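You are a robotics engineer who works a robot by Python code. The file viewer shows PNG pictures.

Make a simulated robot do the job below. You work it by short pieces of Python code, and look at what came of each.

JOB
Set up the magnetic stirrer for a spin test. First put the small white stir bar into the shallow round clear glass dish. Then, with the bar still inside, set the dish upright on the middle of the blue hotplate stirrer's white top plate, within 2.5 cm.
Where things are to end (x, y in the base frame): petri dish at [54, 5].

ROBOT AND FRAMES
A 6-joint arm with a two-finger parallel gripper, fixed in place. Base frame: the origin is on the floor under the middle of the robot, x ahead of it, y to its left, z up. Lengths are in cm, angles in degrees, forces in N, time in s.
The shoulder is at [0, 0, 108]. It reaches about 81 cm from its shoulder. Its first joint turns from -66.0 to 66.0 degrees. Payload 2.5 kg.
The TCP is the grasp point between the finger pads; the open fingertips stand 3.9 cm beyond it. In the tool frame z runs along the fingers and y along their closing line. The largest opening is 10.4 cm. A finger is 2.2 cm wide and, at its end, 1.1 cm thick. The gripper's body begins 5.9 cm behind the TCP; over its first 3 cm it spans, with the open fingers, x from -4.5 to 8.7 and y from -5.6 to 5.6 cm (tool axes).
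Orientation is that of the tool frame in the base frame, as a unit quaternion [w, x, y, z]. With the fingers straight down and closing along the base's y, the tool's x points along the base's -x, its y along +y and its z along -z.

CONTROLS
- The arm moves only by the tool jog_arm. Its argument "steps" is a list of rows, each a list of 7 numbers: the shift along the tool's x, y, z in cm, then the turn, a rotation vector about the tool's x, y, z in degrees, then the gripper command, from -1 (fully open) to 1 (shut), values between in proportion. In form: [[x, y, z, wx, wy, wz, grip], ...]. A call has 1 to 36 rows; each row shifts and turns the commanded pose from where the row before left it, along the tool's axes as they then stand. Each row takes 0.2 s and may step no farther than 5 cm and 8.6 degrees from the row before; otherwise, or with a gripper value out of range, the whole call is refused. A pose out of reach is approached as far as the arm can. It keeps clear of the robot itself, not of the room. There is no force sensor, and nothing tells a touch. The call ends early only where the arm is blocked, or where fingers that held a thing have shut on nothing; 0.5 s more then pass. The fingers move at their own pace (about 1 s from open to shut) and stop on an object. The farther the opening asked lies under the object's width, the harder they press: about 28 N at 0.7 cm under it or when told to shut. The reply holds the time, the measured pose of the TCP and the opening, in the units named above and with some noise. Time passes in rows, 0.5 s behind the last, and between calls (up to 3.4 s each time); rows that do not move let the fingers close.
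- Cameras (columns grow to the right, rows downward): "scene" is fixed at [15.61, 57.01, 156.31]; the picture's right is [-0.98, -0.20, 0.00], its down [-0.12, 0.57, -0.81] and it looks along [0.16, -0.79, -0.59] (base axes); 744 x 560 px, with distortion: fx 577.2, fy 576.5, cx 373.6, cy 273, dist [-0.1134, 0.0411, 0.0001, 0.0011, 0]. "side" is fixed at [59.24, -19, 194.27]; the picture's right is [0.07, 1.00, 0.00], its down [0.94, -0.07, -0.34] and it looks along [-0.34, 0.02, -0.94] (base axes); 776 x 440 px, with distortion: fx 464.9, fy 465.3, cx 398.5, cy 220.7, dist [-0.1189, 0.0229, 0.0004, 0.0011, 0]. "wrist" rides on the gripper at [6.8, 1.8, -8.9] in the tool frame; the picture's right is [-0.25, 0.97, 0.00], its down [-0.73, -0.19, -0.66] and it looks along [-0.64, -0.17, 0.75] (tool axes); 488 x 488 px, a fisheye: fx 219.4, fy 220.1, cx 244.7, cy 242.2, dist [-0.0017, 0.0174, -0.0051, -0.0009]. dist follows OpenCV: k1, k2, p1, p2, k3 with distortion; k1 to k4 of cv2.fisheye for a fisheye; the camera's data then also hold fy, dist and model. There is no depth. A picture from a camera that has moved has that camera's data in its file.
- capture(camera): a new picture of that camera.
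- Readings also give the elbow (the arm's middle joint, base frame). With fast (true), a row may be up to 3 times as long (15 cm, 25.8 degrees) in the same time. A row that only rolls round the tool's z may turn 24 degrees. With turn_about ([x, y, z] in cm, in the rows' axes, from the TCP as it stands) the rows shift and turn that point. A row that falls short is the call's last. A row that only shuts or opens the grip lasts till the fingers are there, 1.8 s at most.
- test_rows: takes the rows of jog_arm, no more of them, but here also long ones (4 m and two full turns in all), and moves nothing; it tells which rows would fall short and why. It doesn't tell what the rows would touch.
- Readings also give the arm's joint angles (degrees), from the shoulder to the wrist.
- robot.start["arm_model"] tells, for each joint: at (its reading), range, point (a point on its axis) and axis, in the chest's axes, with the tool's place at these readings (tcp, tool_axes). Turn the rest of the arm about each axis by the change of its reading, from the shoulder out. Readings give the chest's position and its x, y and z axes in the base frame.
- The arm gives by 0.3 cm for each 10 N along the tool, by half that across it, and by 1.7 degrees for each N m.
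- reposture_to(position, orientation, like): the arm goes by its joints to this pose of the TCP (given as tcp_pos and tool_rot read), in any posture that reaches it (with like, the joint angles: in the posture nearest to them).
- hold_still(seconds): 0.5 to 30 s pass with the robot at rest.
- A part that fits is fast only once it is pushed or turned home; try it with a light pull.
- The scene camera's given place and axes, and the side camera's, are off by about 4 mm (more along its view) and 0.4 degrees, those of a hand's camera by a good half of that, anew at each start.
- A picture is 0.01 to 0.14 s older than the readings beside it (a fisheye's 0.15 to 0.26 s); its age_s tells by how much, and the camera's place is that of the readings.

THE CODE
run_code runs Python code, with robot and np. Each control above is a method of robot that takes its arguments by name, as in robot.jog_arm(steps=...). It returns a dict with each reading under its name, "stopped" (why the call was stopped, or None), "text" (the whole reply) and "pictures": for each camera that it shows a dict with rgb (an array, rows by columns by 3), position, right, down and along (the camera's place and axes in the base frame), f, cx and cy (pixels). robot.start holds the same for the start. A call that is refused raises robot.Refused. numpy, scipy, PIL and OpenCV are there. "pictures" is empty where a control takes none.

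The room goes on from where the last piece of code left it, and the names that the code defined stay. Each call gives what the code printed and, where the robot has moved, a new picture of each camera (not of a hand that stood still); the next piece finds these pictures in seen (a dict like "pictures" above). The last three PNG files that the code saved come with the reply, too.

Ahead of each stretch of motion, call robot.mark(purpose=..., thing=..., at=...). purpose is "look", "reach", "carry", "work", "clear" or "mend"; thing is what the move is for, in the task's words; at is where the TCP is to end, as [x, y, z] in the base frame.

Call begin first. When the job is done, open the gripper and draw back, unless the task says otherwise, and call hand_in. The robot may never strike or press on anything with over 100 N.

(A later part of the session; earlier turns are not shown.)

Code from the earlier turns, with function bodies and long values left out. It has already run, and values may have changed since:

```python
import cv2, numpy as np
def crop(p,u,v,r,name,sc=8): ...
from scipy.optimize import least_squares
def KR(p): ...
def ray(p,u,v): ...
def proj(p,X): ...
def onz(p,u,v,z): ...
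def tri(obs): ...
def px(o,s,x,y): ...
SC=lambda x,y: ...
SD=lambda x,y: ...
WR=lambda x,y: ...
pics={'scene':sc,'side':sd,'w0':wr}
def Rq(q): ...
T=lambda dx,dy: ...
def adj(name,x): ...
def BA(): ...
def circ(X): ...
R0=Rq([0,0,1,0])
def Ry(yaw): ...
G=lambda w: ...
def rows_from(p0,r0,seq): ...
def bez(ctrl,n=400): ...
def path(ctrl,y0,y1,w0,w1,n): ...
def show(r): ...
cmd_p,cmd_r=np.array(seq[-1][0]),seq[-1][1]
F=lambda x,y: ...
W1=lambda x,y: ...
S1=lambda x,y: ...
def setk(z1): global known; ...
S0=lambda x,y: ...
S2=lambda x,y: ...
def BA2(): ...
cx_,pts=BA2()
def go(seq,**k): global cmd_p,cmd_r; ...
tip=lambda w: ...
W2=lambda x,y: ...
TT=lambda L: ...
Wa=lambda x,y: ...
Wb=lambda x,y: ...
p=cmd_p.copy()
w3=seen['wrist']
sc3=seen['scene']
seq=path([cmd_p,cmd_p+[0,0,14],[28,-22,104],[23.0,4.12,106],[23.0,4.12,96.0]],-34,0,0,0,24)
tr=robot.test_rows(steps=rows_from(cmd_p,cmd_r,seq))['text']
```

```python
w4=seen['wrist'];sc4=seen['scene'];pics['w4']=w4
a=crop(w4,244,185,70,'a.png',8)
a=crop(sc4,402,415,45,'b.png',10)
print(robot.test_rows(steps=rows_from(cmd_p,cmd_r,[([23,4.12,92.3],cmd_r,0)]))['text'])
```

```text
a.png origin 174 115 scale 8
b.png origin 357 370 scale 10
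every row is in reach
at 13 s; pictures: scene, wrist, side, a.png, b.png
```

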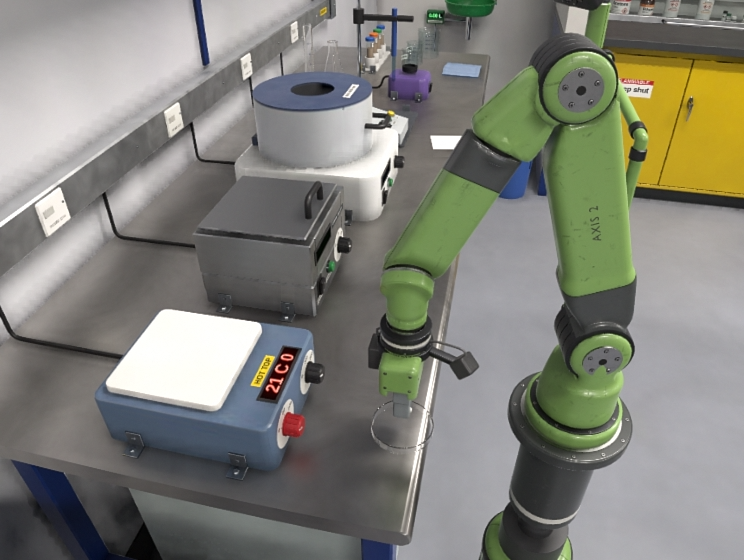

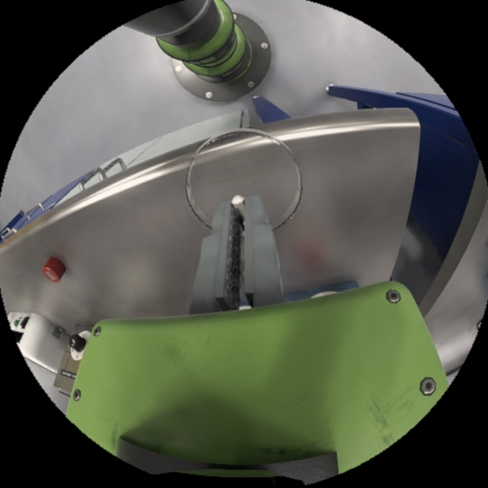

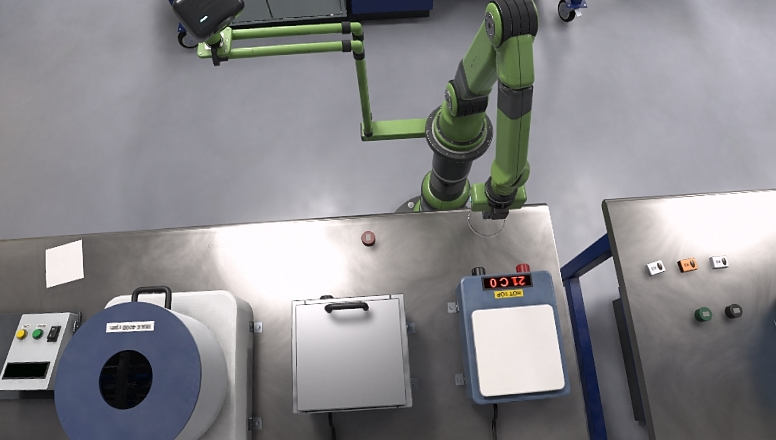

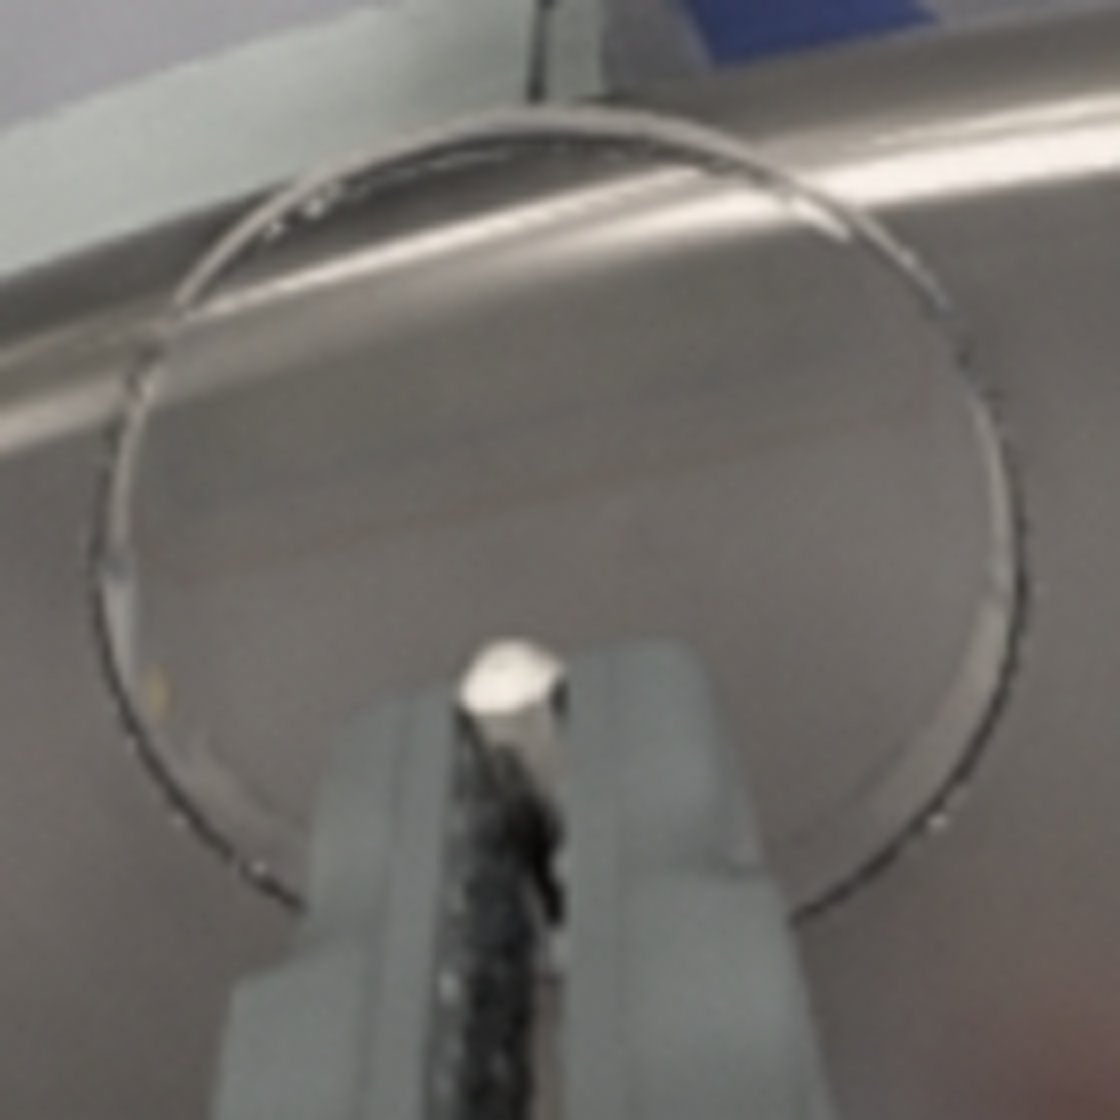

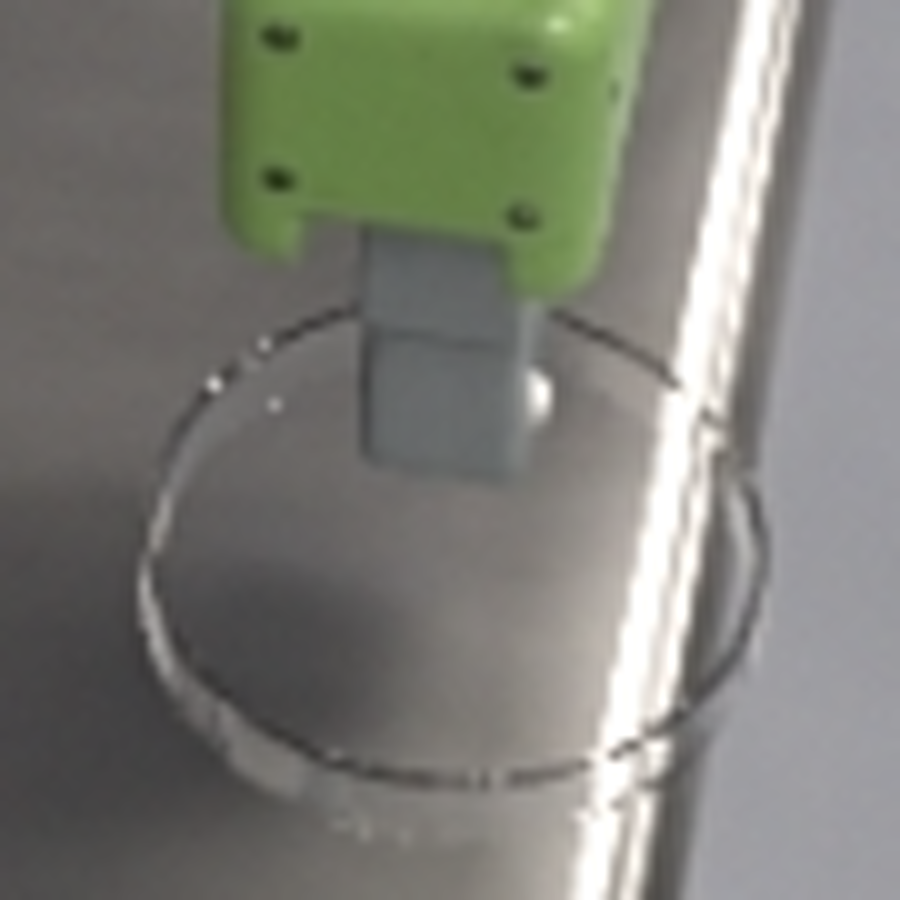

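```python
A={n:adj(n,cx_) for n in pics}
rim=[('w4',)+px((174,115),8,*q) for q in [(97,560),(122,710),(200,835),(290,905),(810,910),(900,847),(985,720),(1022,580),(1000,410),(560,108),(300,185),(800,185),(130,380)]]
rim+=[('scene',)+px((357,370),10,*q) for q in [(340,316),(570,322),(660,370),(764,550),(735,660),(560,772),(440,781),(300,750),(175,650),(148,560),(180,435)]]
rim+=[('side',)+px((446,178),10,*q) for q in [(400,233),(226,400),(587,410),(410,577),(290,525),(510,268),(280,282),(545,523)]]
def fitrim(rim,x0):
    def f(x): return np.array([(np.linalg.norm(onz(A[c],u,v,x[2])[:2]-x[:2])-x[3])*(2 if c[0]=='w' else 1) for c,u,v in rim])
    s=least_squares(f,x0);return s.x,s.fun
x,res=fitrim(rim,[23,4,91.4,4.3]);print(x,res)
for c0 in ['w4','scene','side']:
  for z in (91.2,91.5):
    print(c0,z,circ(np.array([onz(A[c],u,v,z) for c,u,v in rim if c==c0])))
for z in (89.8,90,90.2,90.4):
    print(z,[np.linalg.norm(onz(A['scene'],*px((357,370),10,*q),z)[:2]-x[:2]).round(2) for q in [(405,838),(345,828),(270,785)]],[np.linalg.norm(onz(A['w4'],*px((174,115),8,*q),z)[:2]-x[:2]).round(2) for q in [(560,147),(450,160),(660,155),(870,790),(250,800)]])
t4=np.array([23.03,4.05,95.99])
for k in ['s1','s2','s3']: print((proj(A['scene'],t4+R0.apply(pts[k]))-[357,370]+.5)*10)
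for sx in (-1,1): print((proj(A['scene'],t4+R0.apply([sx*1.06,1.5,tip(.8)]))-[357,370]+.5)*10)
```

```text
[22.85  4.17 91.34  4.36] [-0.28 -0.11  0.08  0.1   0.06  0.09 -0.11 -0.12 -0.01  0.38  0.18  0.1
 -0.1   0.1   0.07  0.01 -0.04 -0.02 -0.13 -0.15 -0.04  0.09  0.03  0.
 -0.1   0.02 -0.13  0.07  0.   -0.09 -0.18 -0.05]
w4 91.2 (array([22.89,  4.17,  4.41]), np.float64(0.14738972220163138))
w4 91.5 (array([22.74,  4.21,  4.32]), np.float64(0.14431497342133248))
scene 91.2 (array([22.92,  3.98,  4.37]), np.float64(0.09391582892759498))
scene 91.5 (array([22.88,  4.23,  4.35]), np.float64(0.09348029391682644))
side 91.2 (array([22.87,  4.16,  4.31]), np.float64(0.08429037219730695))
side 91.5 (array([22.98,  4.1 ,  4.29]), np.float64(0.08404509361940171))
89.8 [np.float64(4.07), np.float64(4.15), np.float64(4.08)] [np.float64(3.86), np.float64(3.87), np.float64(3.91), np.float64(4.58), np.float64(4.63)]
90 [np.float64(4.21), np.float64(4.29), np.float64(4.2)] [np.float64(3.91), np.float64(3.91), np.float64(3.95), np.float64(4.46), np.float64(4.5)]
90.2 [np.float64(4.36), np.float64(4.43), np.float64(4.32)] [np.float64(3.96), np.float64(3.95), np.float64(3.99), np.float64(4.34), np.float64(4.38)]
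90.4 [np.float64(4.51), np.float64(4.58), np.float64(4.44)] [np.float64(4.0), np.float64(4.0), np.float64(4.04), np.float64(4.23), np.float64(4.26)]
[[268.02  39.18]]
[[516.94  66.49]]
[[267.29 183.37]]
[[357.23 470.  ]]
[[510.27 494.57]]
at 13 s; pictures: none, as the robot has not moved
```

```python
robot.mark(purpose="carry",thing="small white stir bar",at=[23.05,4.2,92.52])
seq=path([cmd_p,[23.05,4.2,92.52]],0,0,0,0,6)
r5=go(seq)
if r5['stopped'] is None:
    robot.mark(purpose="clear",thing="small white stir bar",at=[22.87,4.2,96.6])
    seq=[([23.05,4.2,92.55],R0,1.2),([23.05,4.2,92.7],R0,1.8),([23.05,4.2,93.0],R0,2.3),([23.03,4.2,93.8],R0,2.8),([23.0,4.2,94.9],R0,3.5),([22.95,4.2,95.8],R0,5.0),([22.9,4.2,96.35],R0,7.0),([22.87,4.2,96.6],R0,9),([22.87,4.2,96.6],R0,10.4)]
    r6=go(seq)
```

```text
clock: 14.4
tcp_pos: [23.02, 4.09, 92.73]
tool_rot: [0.001, 0.001, 1.0, 0.001]
width: 0.79
joint angles: [-10.3, 18.2, 0.0, 144.7, -4.7, 19.6, 5.0]
elbow: [12.84, 2.19, 138.51]
joints allow a turn about the tool's z of: [170.0, -180.0]
chest position: [0.02, 0.06, 107.88]
chest axes: [[1.0, 0.0, 0.0], [0.0, 1.0, 0.0], [0.0, 0.0, 1.0]] 
stopped: None
cmd [23.05  4.2  92.52]
clock: 16.7
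tcp_pos: [22.8, 4.28, 96.54]
tool_rot: [0.001, 0.001, 1.0, 0.0]
width: 10.4
joint angles: [-10.3, 9.7, 0.0, 142.6, -8.1, 32.0, 2.1]
elbow: [8.19, 1.39, 139.97]
joints allow a turn about the tool's z of: [170.0, -170.0]
chest position: [0.02, 0.06, 107.88]
chest axes: [[1.0, 0.0, 0.0], [0.0, 1.0, 0.0], [0.0, 0.0, 1.0]] 
stopped: None
cmd [22.87  4.2  96.6 ]
at 17 s; pictures: scene, wrist, side
```

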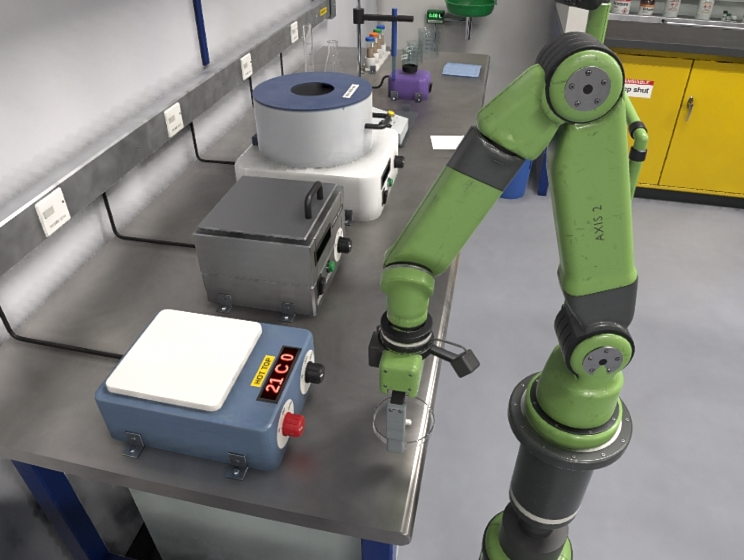

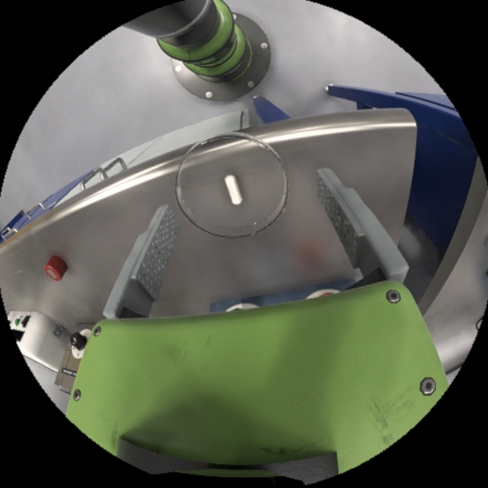

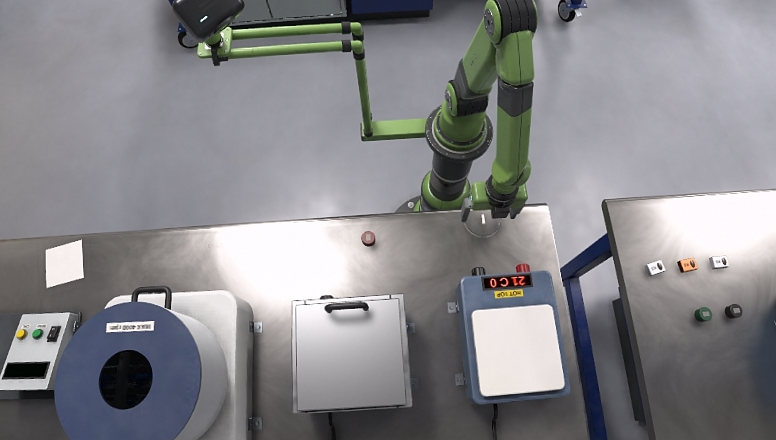

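```python
w6=seen['wrist'];sc6=seen['scene'];sd6=seen['side'];pics['w6']=w6
a=crop(w6,234,185,70,'a.png',8)
a=crop(sc6,402,415,45,'b.png',10)
a=crop(sd6,486,218,40,'c.png',10)
```

```text
a.png origin 164 115 scale 8
b.png origin 357 370 scale 10
c.png origin 446 178 scale 10
at 17 s; pictures: a.png, b.png, c.png
```

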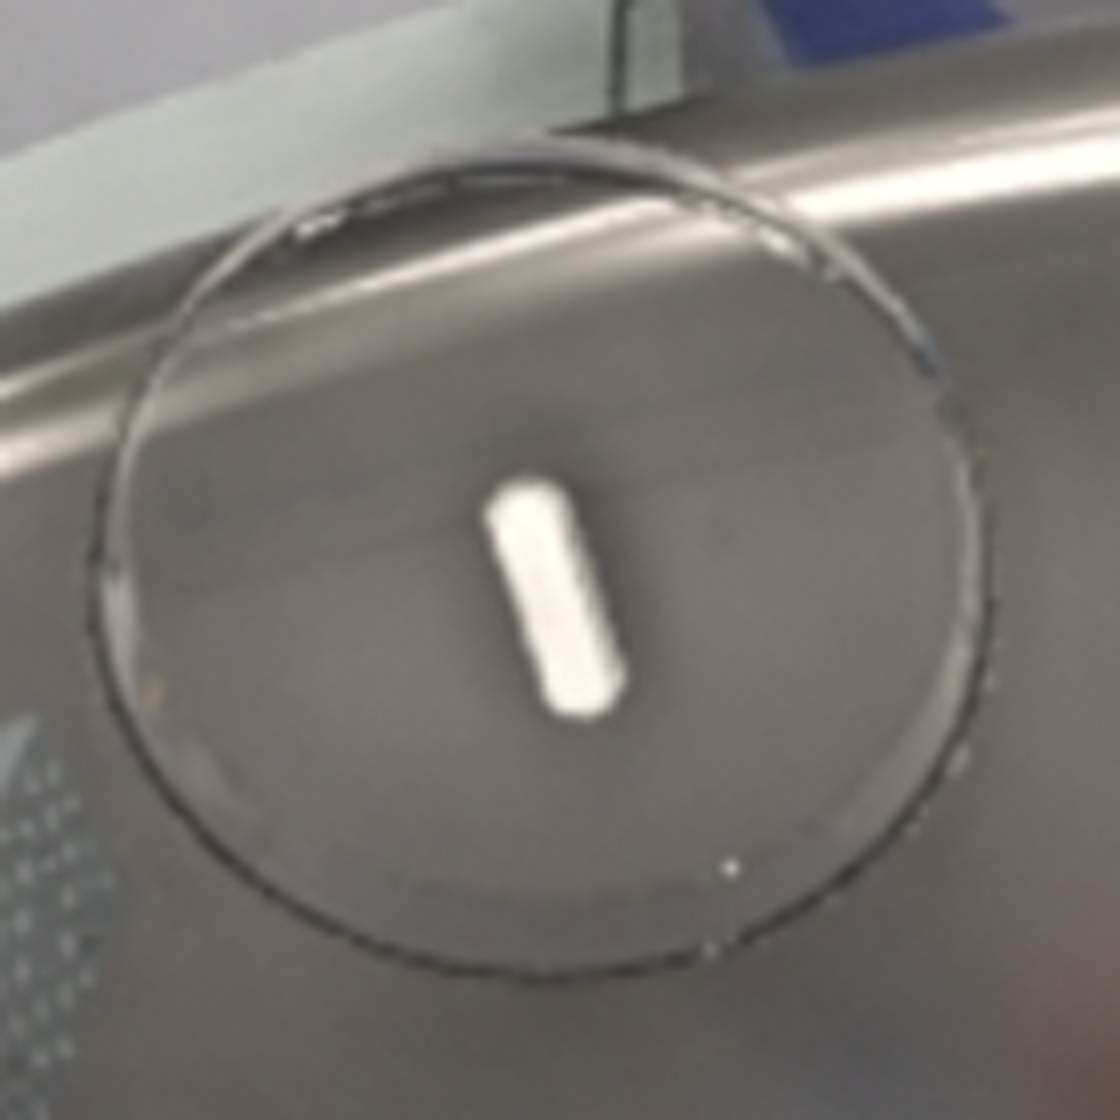

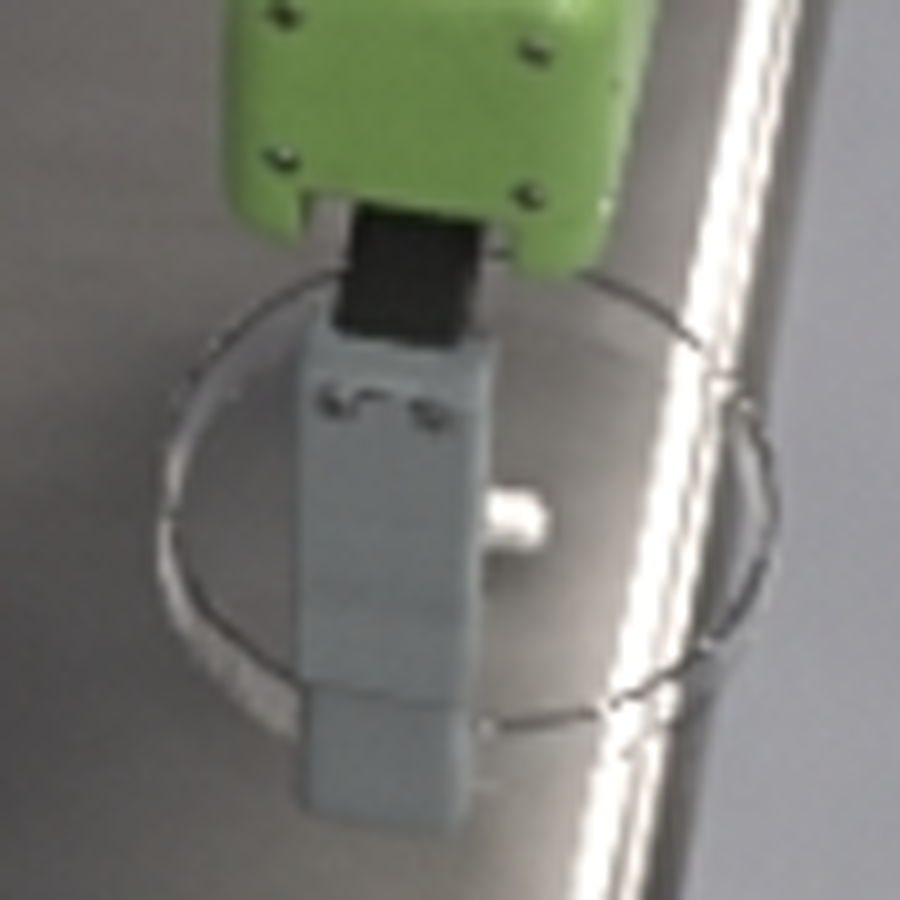

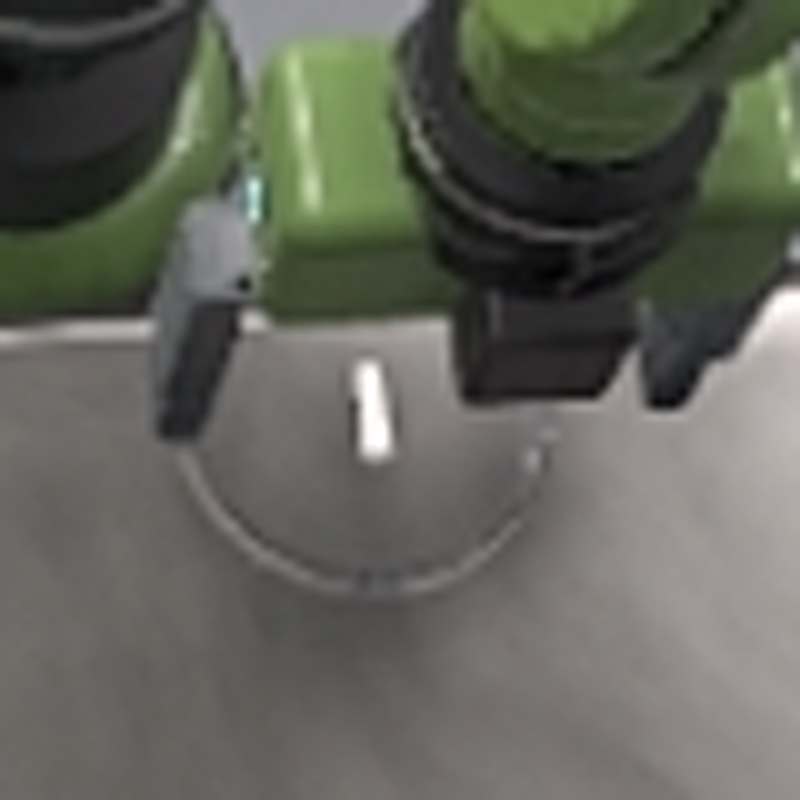

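```python
A={n:adj(n,cx_) for n in pics}
rim6=[('w6',)+px((164,115),8,*q) for q in [(96,560),(112,700),(200,838),(350,940),(550,979),(760,930),(880,850),(975,690),(988,560),(930,350),(760,190),(540,138),(300,205),(150,365)]]
rim6+=[('scene',)+px((357,370),10,*q) for q in [(320,278),(600,279),(680,330),(774,500),(745,605),(570,722),(270,679),(190,600),(166,515),(195,380)]]
print(fitrim(rim6,[23,3.3,91.4,4.3]))
for c0 in ['w6','scene']:
  for z in (91.2,91.5):
    print(c0,z,circ(np.array([onz(A[c],u,v,z) for c,u,v in rim6 if c==c0])))
print('bar',TT([('w6',)+px((164,115),8,556,598),('side',)+px((446,178),10,371,410)]))
print('bar end',TT([('w6',)+px((164,115),8,528,515),('scene',)+px((357,370),10,522,522)]))
t6=np.array([22.84,4.24,96.56])
for k in ['s1','s2','s3']: print((proj(A['scene'],t6+R0.apply(pts[k]))-[357,370]+.5)*10)
for sx in (-1,1): print((proj(A['scene'],t6+R0.apply([sx*1.06,6.3,tip(10.4)]))-[357,370]+.5)*10)
```

```text
(array([22.84,  3.31, 91.43,  4.35]), array([-0.31, -0.07,  0.04,  0.13,  0.12,  0.  , -0.  , -0.18, -0.29,
       -0.  ,  0.26,  0.27,  0.09, -0.23,  0.13,  0.13,  0.02, -0.01,
       -0.03, -0.06,  0.07,  0.09, -0.02,  0.03]))
w6 91.2 (array([22.94,  3.27,  4.42]), np.float64(0.14876900842071805))
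w6 91.5 (array([22.8 ,  3.33,  4.33]), np.float64(0.14574565801490813))
scene 91.2 (array([22.91,  3.07,  4.4 ]), np.float64(0.07796151871149704))
scene 91.5 (array([22.87,  3.32,  4.38]), np.float64(0.07759997192301693))
bar (array([22.94,  3.37, 90.94]), [0.08, 0.08])
bar end (array([22.02,  3.44, 91.04]), [0.01, 0.01])
[[281.15  18.85]]
[[532.06  46.26]]
[[280.14 164.59]]
[[300.34 832.41]]
[[458.91 859.46]]
at 17 s; pictures: none, as the robot has not moved
```

```python
robot.mark(purpose="reach",thing="shallow round clear glass dish",at=[22.88,3.3,94.0])
seq=path([cmd_p,[22.88,3.3,96.3],[22.88,3.3,95.6],[22.88,3.3,94.4]],0,0,10.4,10.4,6)
seq+=[([22.88,3.3,z],R0,w) for z,w in [(94.26,9.8),(94.12,9.2),(94.02,8.8),(94.0,8.4),(94.0,8.4)]]
r7=go(seq)
```

```text
clock: 19.1
tcp_pos: [22.88, 3.35, 93.98]
tool_rot: [-0.001, 0.0, 1.0, 0.0]
width: 8.48
joint angles: [-8.3, 14.8, 0.0, 144.5, -5.9, 24.0, 2.2]
elbow: [11.04, 1.64, 139.34]
joints allow a turn about the tool's z of: [170.0, -170.0]
chest position: [0.02, 0.06, 107.88]
chest axes: [[1.0, 0.0, 0.0], [0.0, 1.0, 0.0], [0.0, 0.0, 1.0]] 
stopped: None
cmd [22.88  3.3  94.  ]
at 19 s; pictures: scene, wrist, side
```

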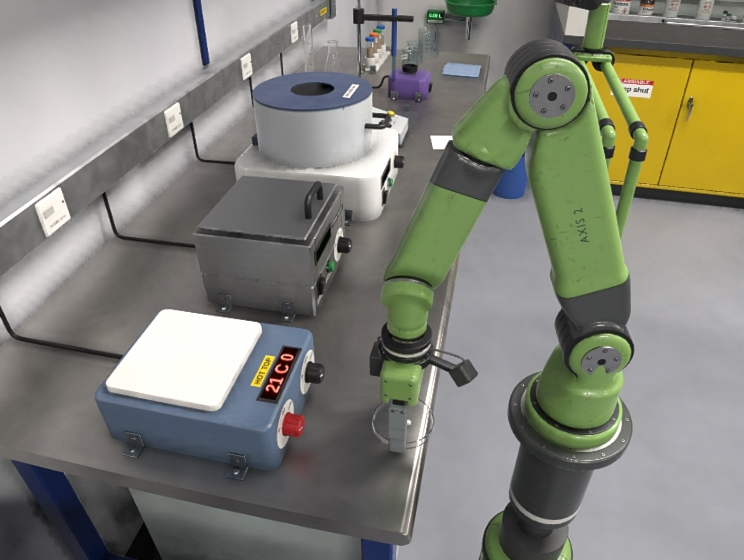

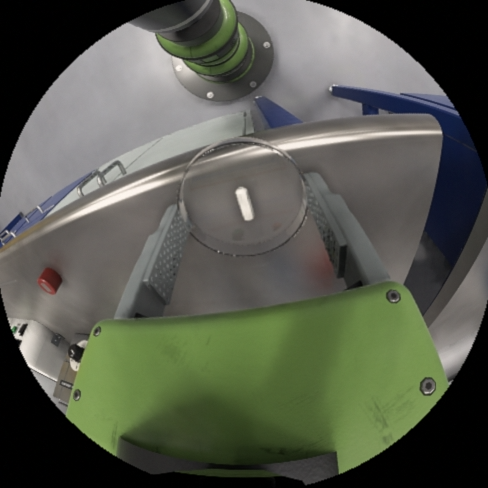

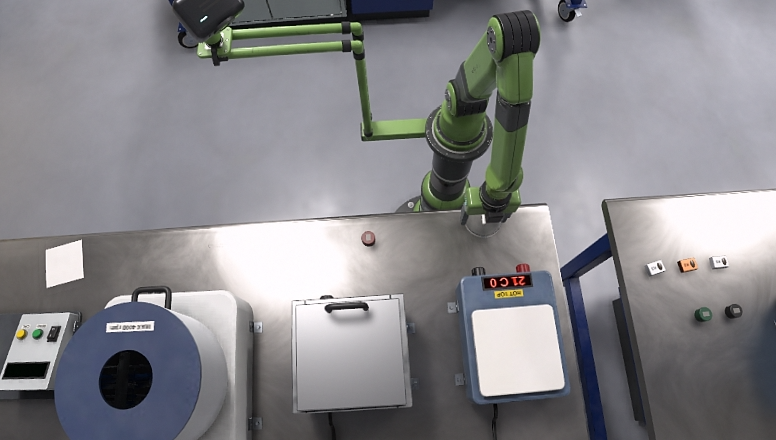

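```python
w7=seen['wrist'];sc7=seen['scene'];pics['w7']=w7
a=crop(w7,244,200,85,'a.png',7)
a=crop(sc7,402,415,45,'b.png',10)
```

```text
a.png origin 159 115 scale 7
b.png origin 357 370 scale 10
at 19 s; pictures: a.png, b.png
```

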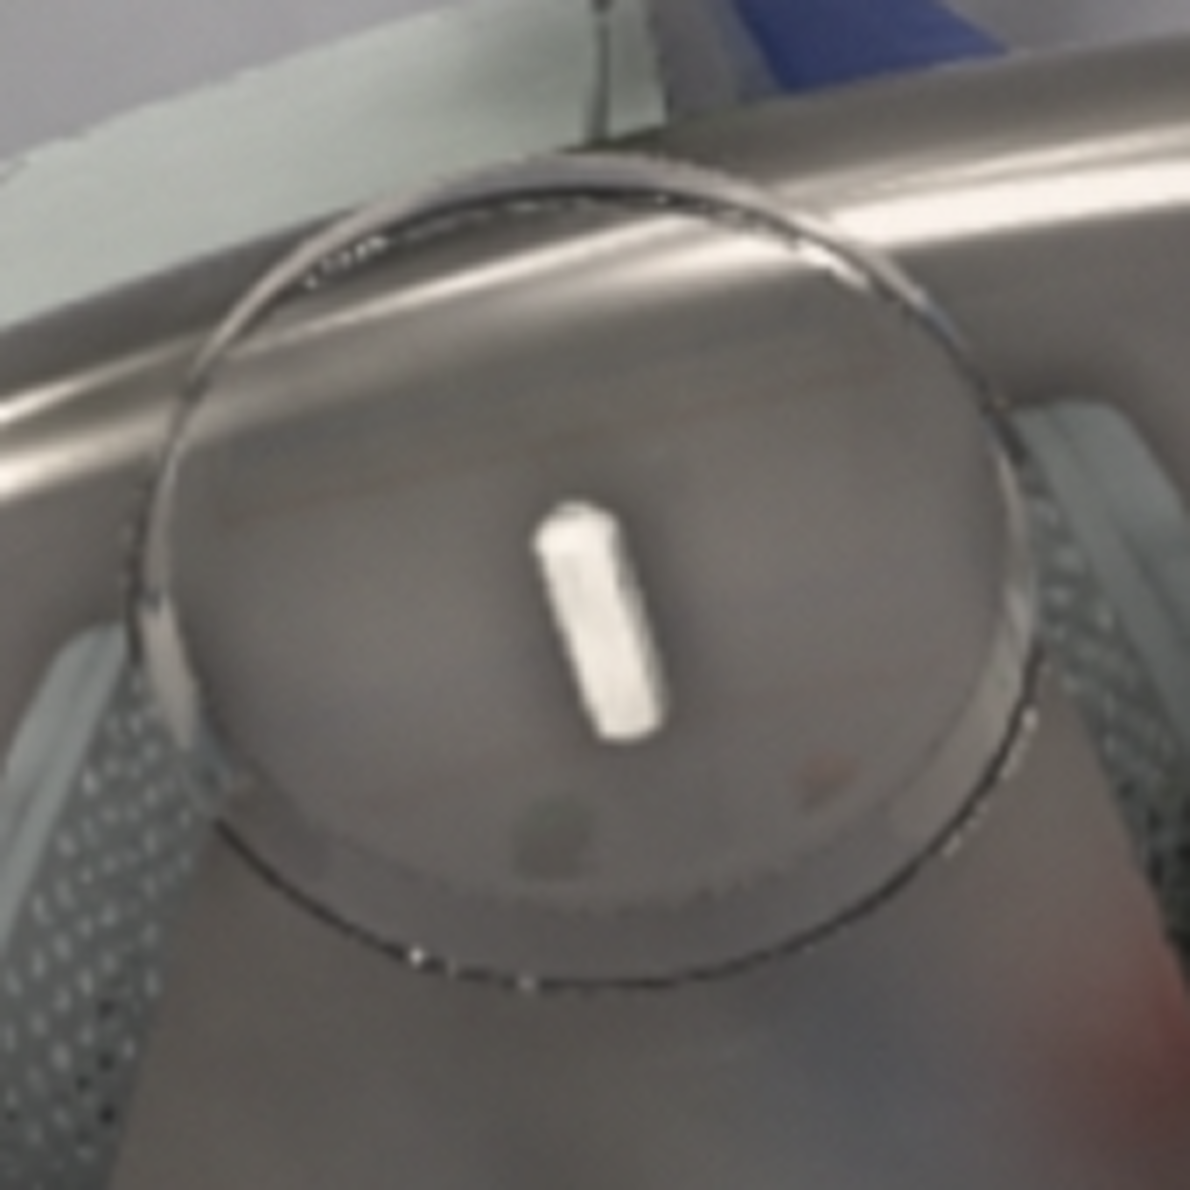

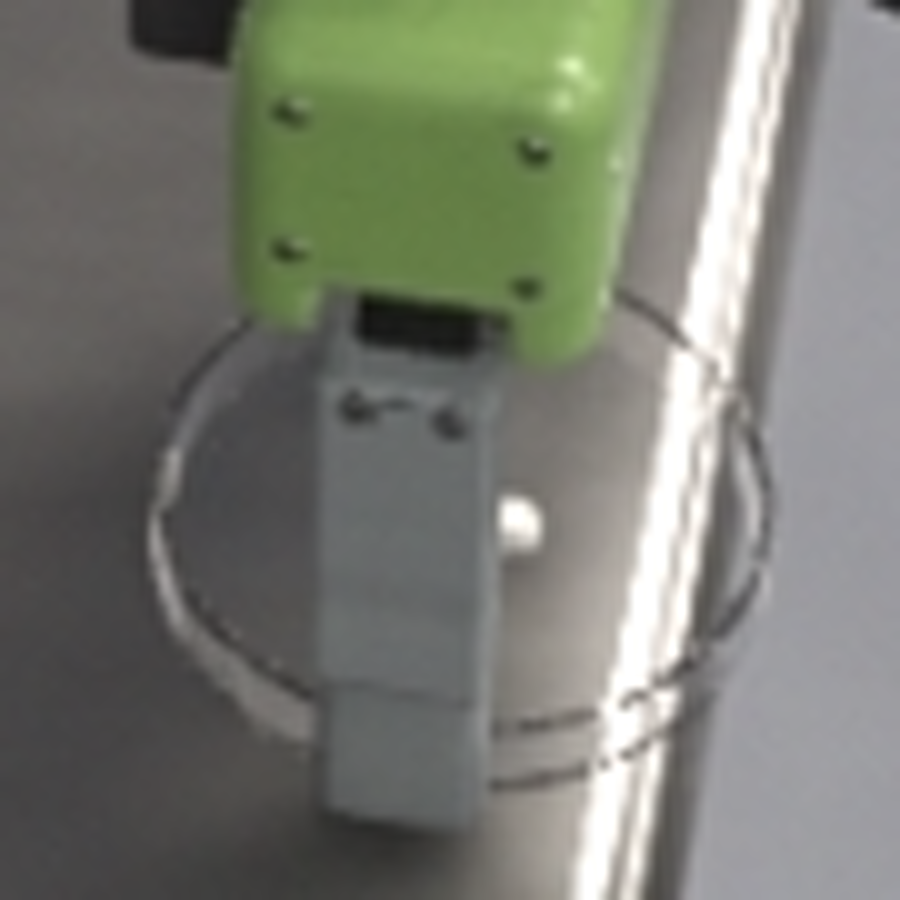

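```python
robot.mark(purpose="carry",thing="shallow round clear glass dish",at=[53.97,4.95,103.45])
seq=[(cmd_p,R0,8.08)]+path([cmd_p,cmd_p+[0,0,15],[30,3.7,109],[53.97,4.95,112],[53.97,4.95,105.0]],0,0,8.08,8.08,22)
print(np.array([s[0] for s in seq])[::2])
tr=robot.test_rows(steps=rows_from(cmd_p,cmd_r,seq))['text'];print(tr)
if 'every row' in tr: r8=go(seq)
```

```text
[[ 22.88   3.3   94.  ]
 [ 22.89   3.3   94.98]
 [ 23.08   3.31  97.65]
 [ 24.08   3.37 101.52]
 [ 27.08   3.53 105.38]
 [ 32.02   3.79 107.78]
 [ 37.6    4.09 108.91]
 [ 43.1    4.38 109.21]
 [ 48.03   4.64 108.84]
 [ 51.86   4.84 107.74]
 [ 53.78   4.94 105.95]
 [ 53.97   4.95 105.  ]]
every row is in reach
clock: 24.4
tcp_pos: [54.11, 4.94, 105.07]
tool_rot: [-0.001, 0.001, 1.0, 0.0]
width: 8.48
joint angles: [-5.2, 50.6, 0.0, 47.1, -30.3, 98.9, -25.0]
elbow: [27.02, 2.53, 126.89]
joints allow a turn about the tool's z of: [190.0, -140.0]
chest position: [0.02, 0.06, 107.88]
chest axes: [[1.0, 0.0, 0.0], [0.0, 1.0, 0.0], [0.0, 0.0, 1.0]] 
stopped: None
cmd [ 53.97   4.95 105.  ]
at 24 s; pictures: scene, wrist, side
```

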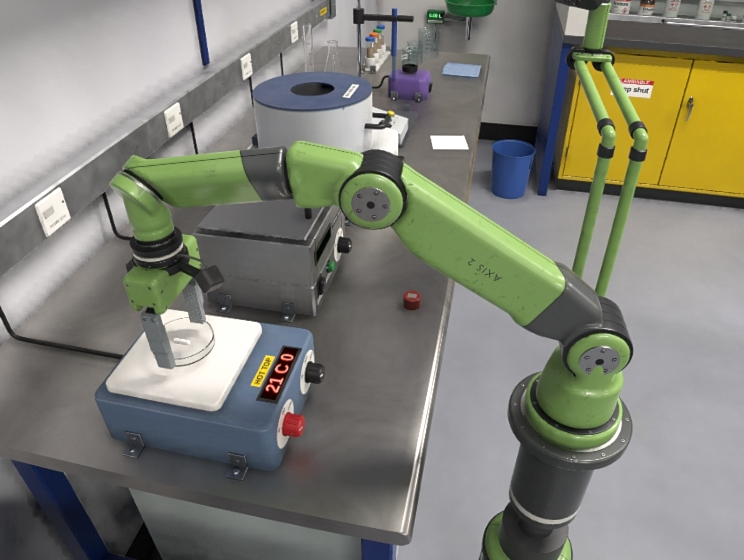

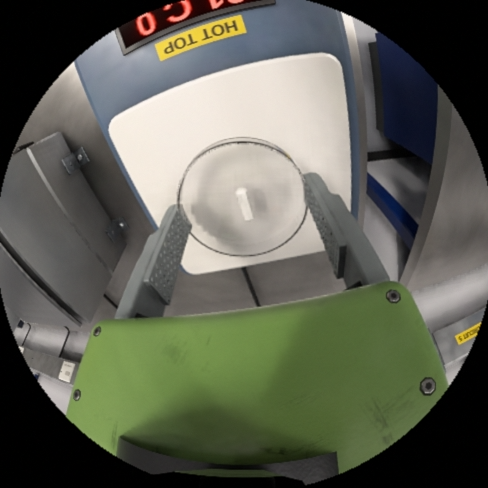

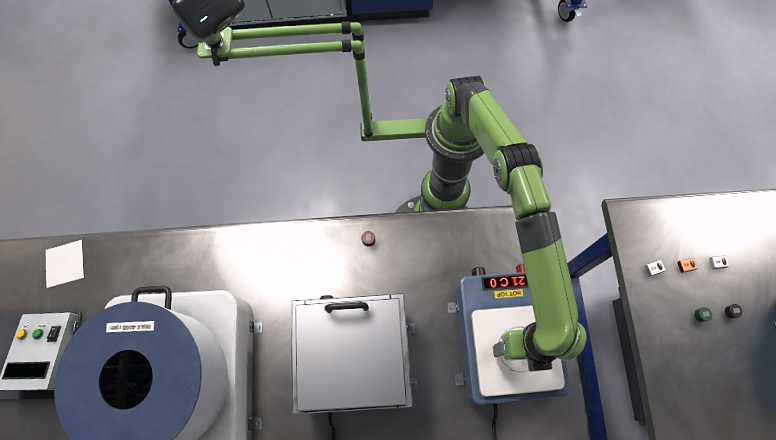

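```python
w8=seen['wrist'];sc8=seen['scene'];pics['w8']=w8
A={n:adj(n,cx_) for n in pics}
def edgepts(p,Ap,z,th=None):
    g=p['rgb'][:,:,0].astype(np.float32);out={}
    from scipy.ndimage import map_coordinates
    for name,ax,c,os_ in [('y-',1,-3.5,[47,48,49,50]),('y+',1,13.5,[47,48,49,50,52]),('x-',0,45.5,[0,2,5,8,10]),('x+',0,62.5,[2,4,6,8])]:
        L=[]
        for o in os_:
            s=np.linspace(-.9,.9,181);X=np.zeros((181,3));X[:,2]=z;X[:,ax]=c+s;X[:,1-ax]=o
            uv=proj(Ap,X);v=map_coordinates(g,[uv[:,1],uv[:,0]],order=3);d=np.gradient(v)*(1 if name[1]=='-' else -1)
            L.append(uv[np.argmax(d)])
        out[name]=(ax,L)
    return out
for nm in ['side','w8']:
    E=edgepts(pics[nm],A[nm],99.6)
    for z in (99.3,99.6,99.9):
        e={k:round(float(np.median([onz(A[nm],*q,z)[ax] for q in L])),2) for k,(ax,L) in E.items()};print(nm,z,e,round(e['y+']-e['y-'],2),round(e['x+']-e['x-'],2))
for a,b in [((735,250),(230,327)),((548,592),(636,292)),((93,503),(703,716)),((332,193),(280,762))]:
    print('plate',tri([(A['scene'],*SC(*a)[1:]),(A['side'],*SD(*b)[1:])]))
a=crop(sc8,182,345,50,'a.png',10)
a=crop(w8,244,200,85,'b.png',6)
```

```text
side 99.3 {'y-': -3.53, 'y+': 13.42, 'x-': 45.45, 'x+': 62.46} 16.95 17.01
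side 99.6 {'y-': -3.58, 'y+': 13.32, 'x-': 45.5, 'x+': 62.45} 16.9 16.95
side 99.9 {'y-': -3.62, 'y+': 13.22, 'x-': 45.54, 'x+': 62.44} 16.84 16.9
w8 99.3 {'y-': -3.5, 'y+': 13.61, 'x-': 45.52, 'x+': 62.65} 17.11 17.13
w8 99.6 {'y-': -3.29, 'y+': 13.48, 'x-': 45.55, 'x+': 62.34} 16.77 16.79
w8 99.9 {'y-': -3.08, 'y+': 13.35, 'x-': 45.58, 'x+': 62.03} 16.43 16.45
plate (array([45.5 , -3.6 , 99.67]), [0.01, 0.01])
plate (array([45.46, 13.44, 99.57]), [0.05, 0.05])
plate (array([62.33, 13.36, 99.53]), [0.01, 0.01])
plate (array([62.47, -3.59, 99.5 ]), [0.03, 0.03])
a.png origin 132 295 scale 10
b.png origin 159 115 scale 6
at 24 s; pictures: a.png, b.png
```

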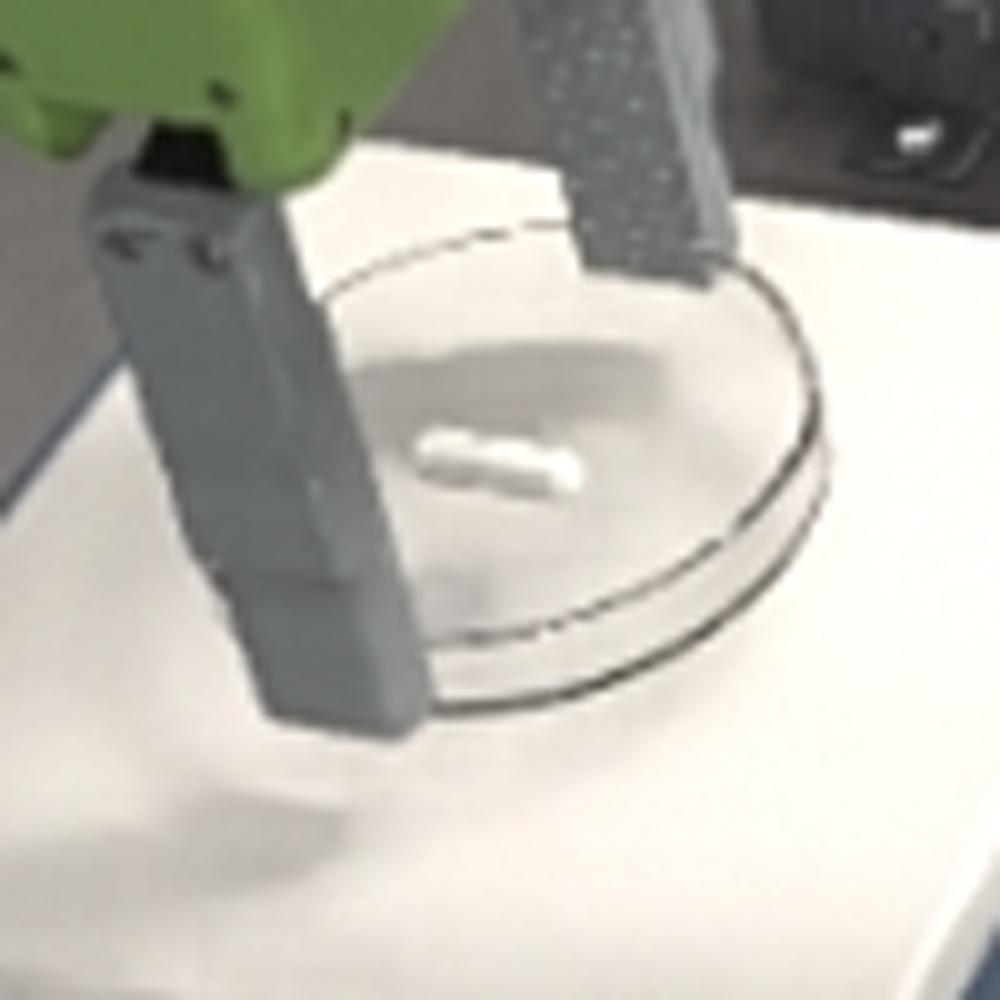

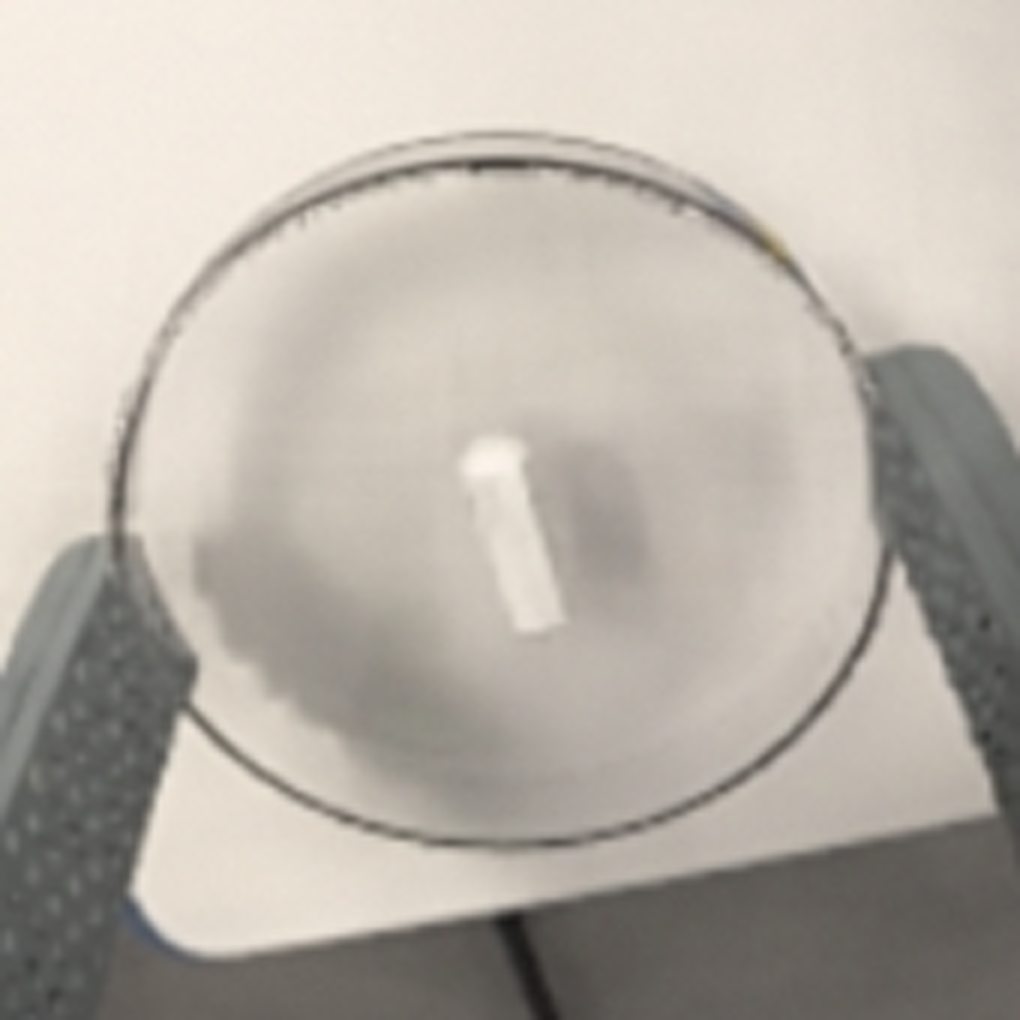

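```python
robot.mark(purpose="carry",thing="shallow round clear glass dish",at=[53.9,4.97,103.35])
q=np.array([53.9,4.97,103.35])
r9=go(path([cmd_p,q],0,0,8.08,8.08,5))
if r9['stopped'] is None:
    robot.mark(purpose="clear",thing="shallow round clear glass dish",at=[45,4.97,118])
    seq=[(q,R0,9.0),(q+[0,0,.05],R0,9.35),(q+[0,0,.18],R0,9.7)]
    s2=path([q+[0,0,.18],q+[0,0,10],[45,4.97,118]],0,0,10.4,10.4,11)
    s2[0]=(s2[0][0],R0,10.05)
    r10=go(seq+s2)
```

```text
clock: 25.6
tcp_pos: [53.99, 4.9, 103.69]
tool_rot: [0.0, 0.001, 1.0, 0.0]
width: 8.48
joint angles: [-5.2, 50.2, 0.0, 50.8, -28.4, 94.6, -23.1]
elbow: [27.11, 2.47, 127.01]
joints allow a turn about the tool's z of: [190.0, -150.0]
chest position: [0.01, 0.06, 107.88]
chest axes: [[1.0, 0.0, 0.0001], [0.0, 1.0, 0.0], [-0.0001, 0.0, 1.0]] 
stopped: None
cmd [ 53.9    4.97 103.35]
clock: 29.1
tcp_pos: [44.84, 5.0, 118.04]
tool_rot: [0.0, 0.002, 1.0, 0.0]
width: 10.39
joint angles: [-6.3, 28.6, 0.0, 60.3, -36.0, 110.9, -29.5]
elbow: [18.19, 2.19, 135.75]
joints allow a turn about the tool's z of: [200.0, -140.0]
chest position: [0.02, 0.06, 107.88]
chest axes: [[1.0, 0.0, 0.0], [0.0, 1.0, 0.0], [0.0, 0.0, 1.0]] 
stopped: None
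cmd [ 45.     4.97 118.  ]
at 29 s; pictures: scene, wrist, side
```

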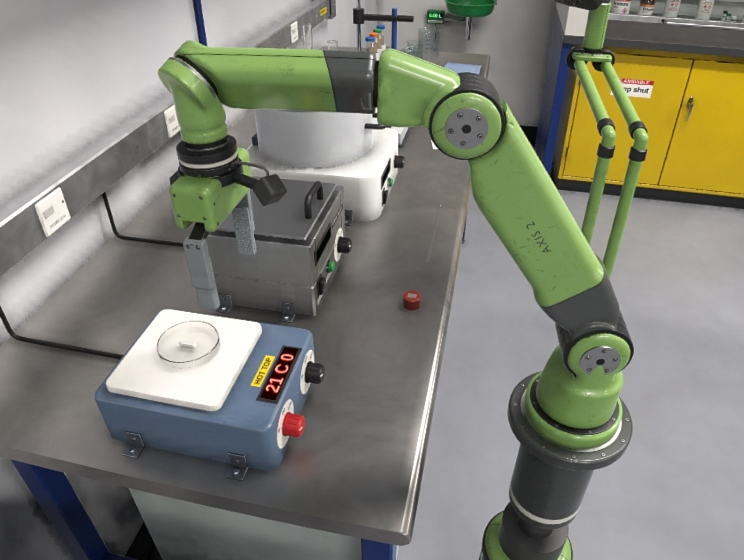

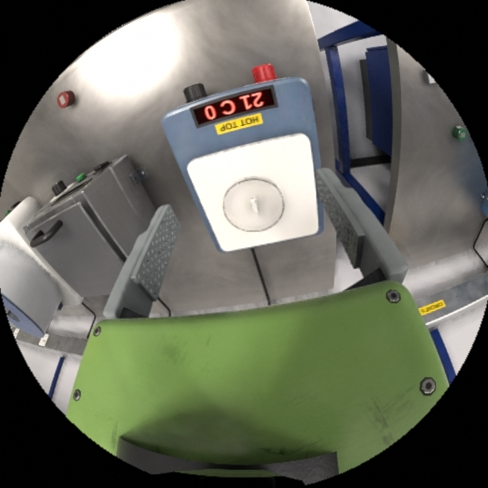

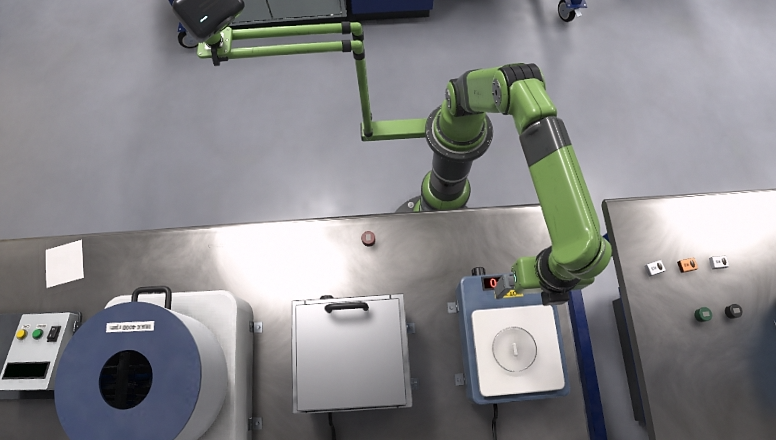

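```python
a=crop(seen['scene'],187,348,50,'a.png',8)
a=crop(seen['side'],516,350,55,'b.png',8)
g=seen['side']['rgb'].mean(2)
from scipy.ndimage import map_coordinates
L=[]
for th in np.radians(np.arange(0,360,15)):
    rr=np.linspace(18,27,91);u=514.5+rr*np.cos(th);v=349+rr*np.sin(th);i=np.argmin(map_coordinates(g,[v,u],order=3));L.append(onz(A['side'],u[i],v[i],100.5))
print(circ(np.array(L)))
```

```text
a.png origin 137 298 scale 8
b.png origin 461 295 scale 8
(array([53.93,  4.01,  4.32]), np.float64(0.1117578665919936))
at 29 s; pictures: a.png, b.png
```

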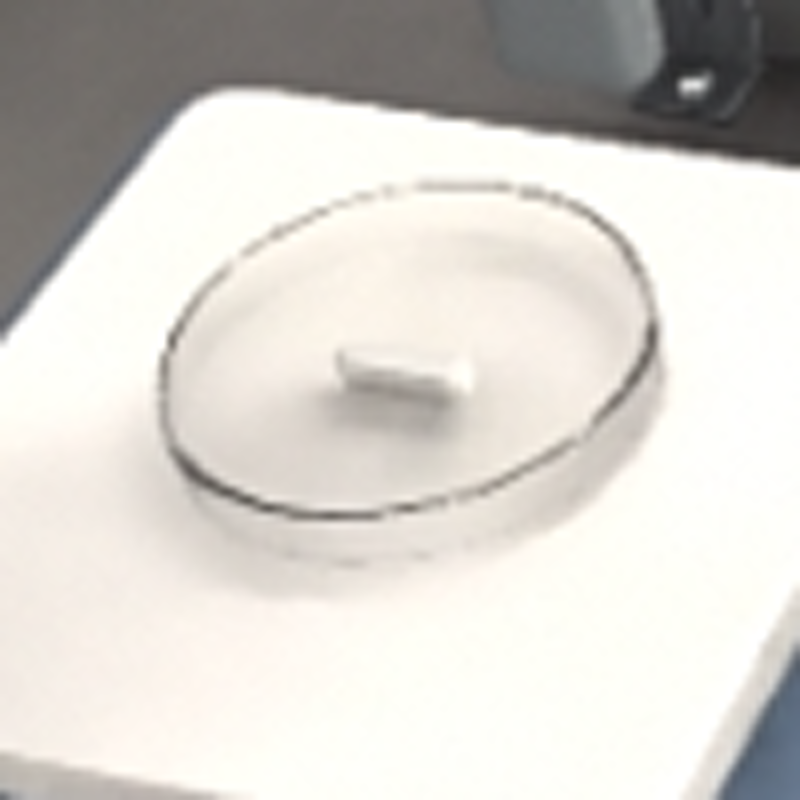

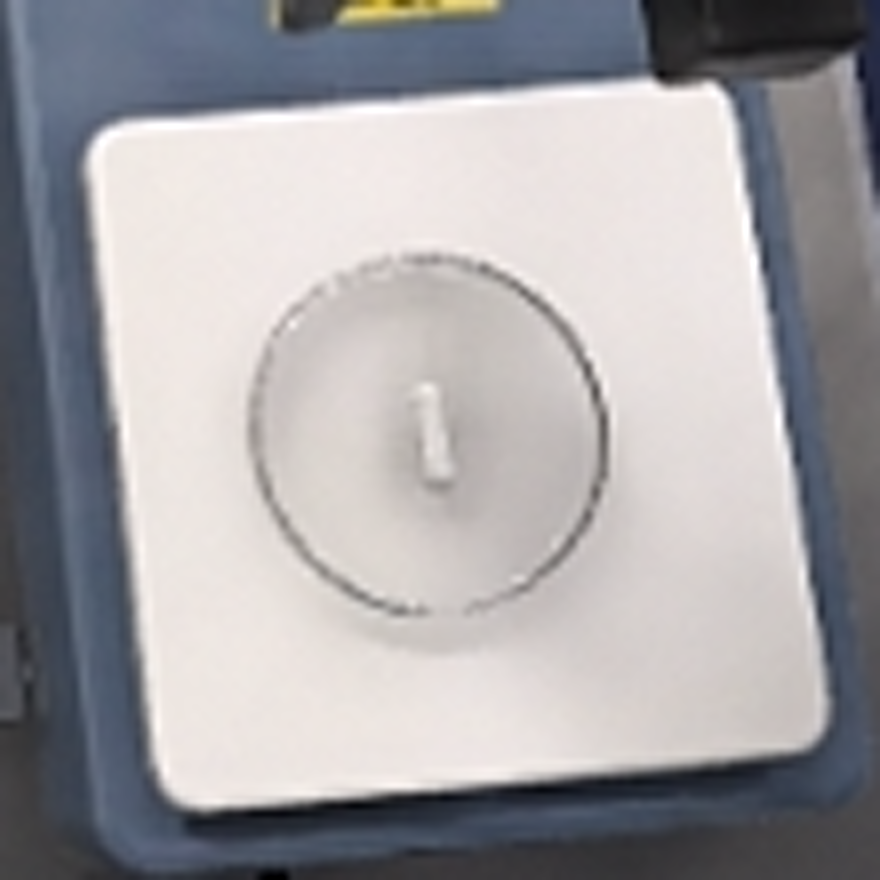

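Request:
hand_in()

```text
Handed in.
```

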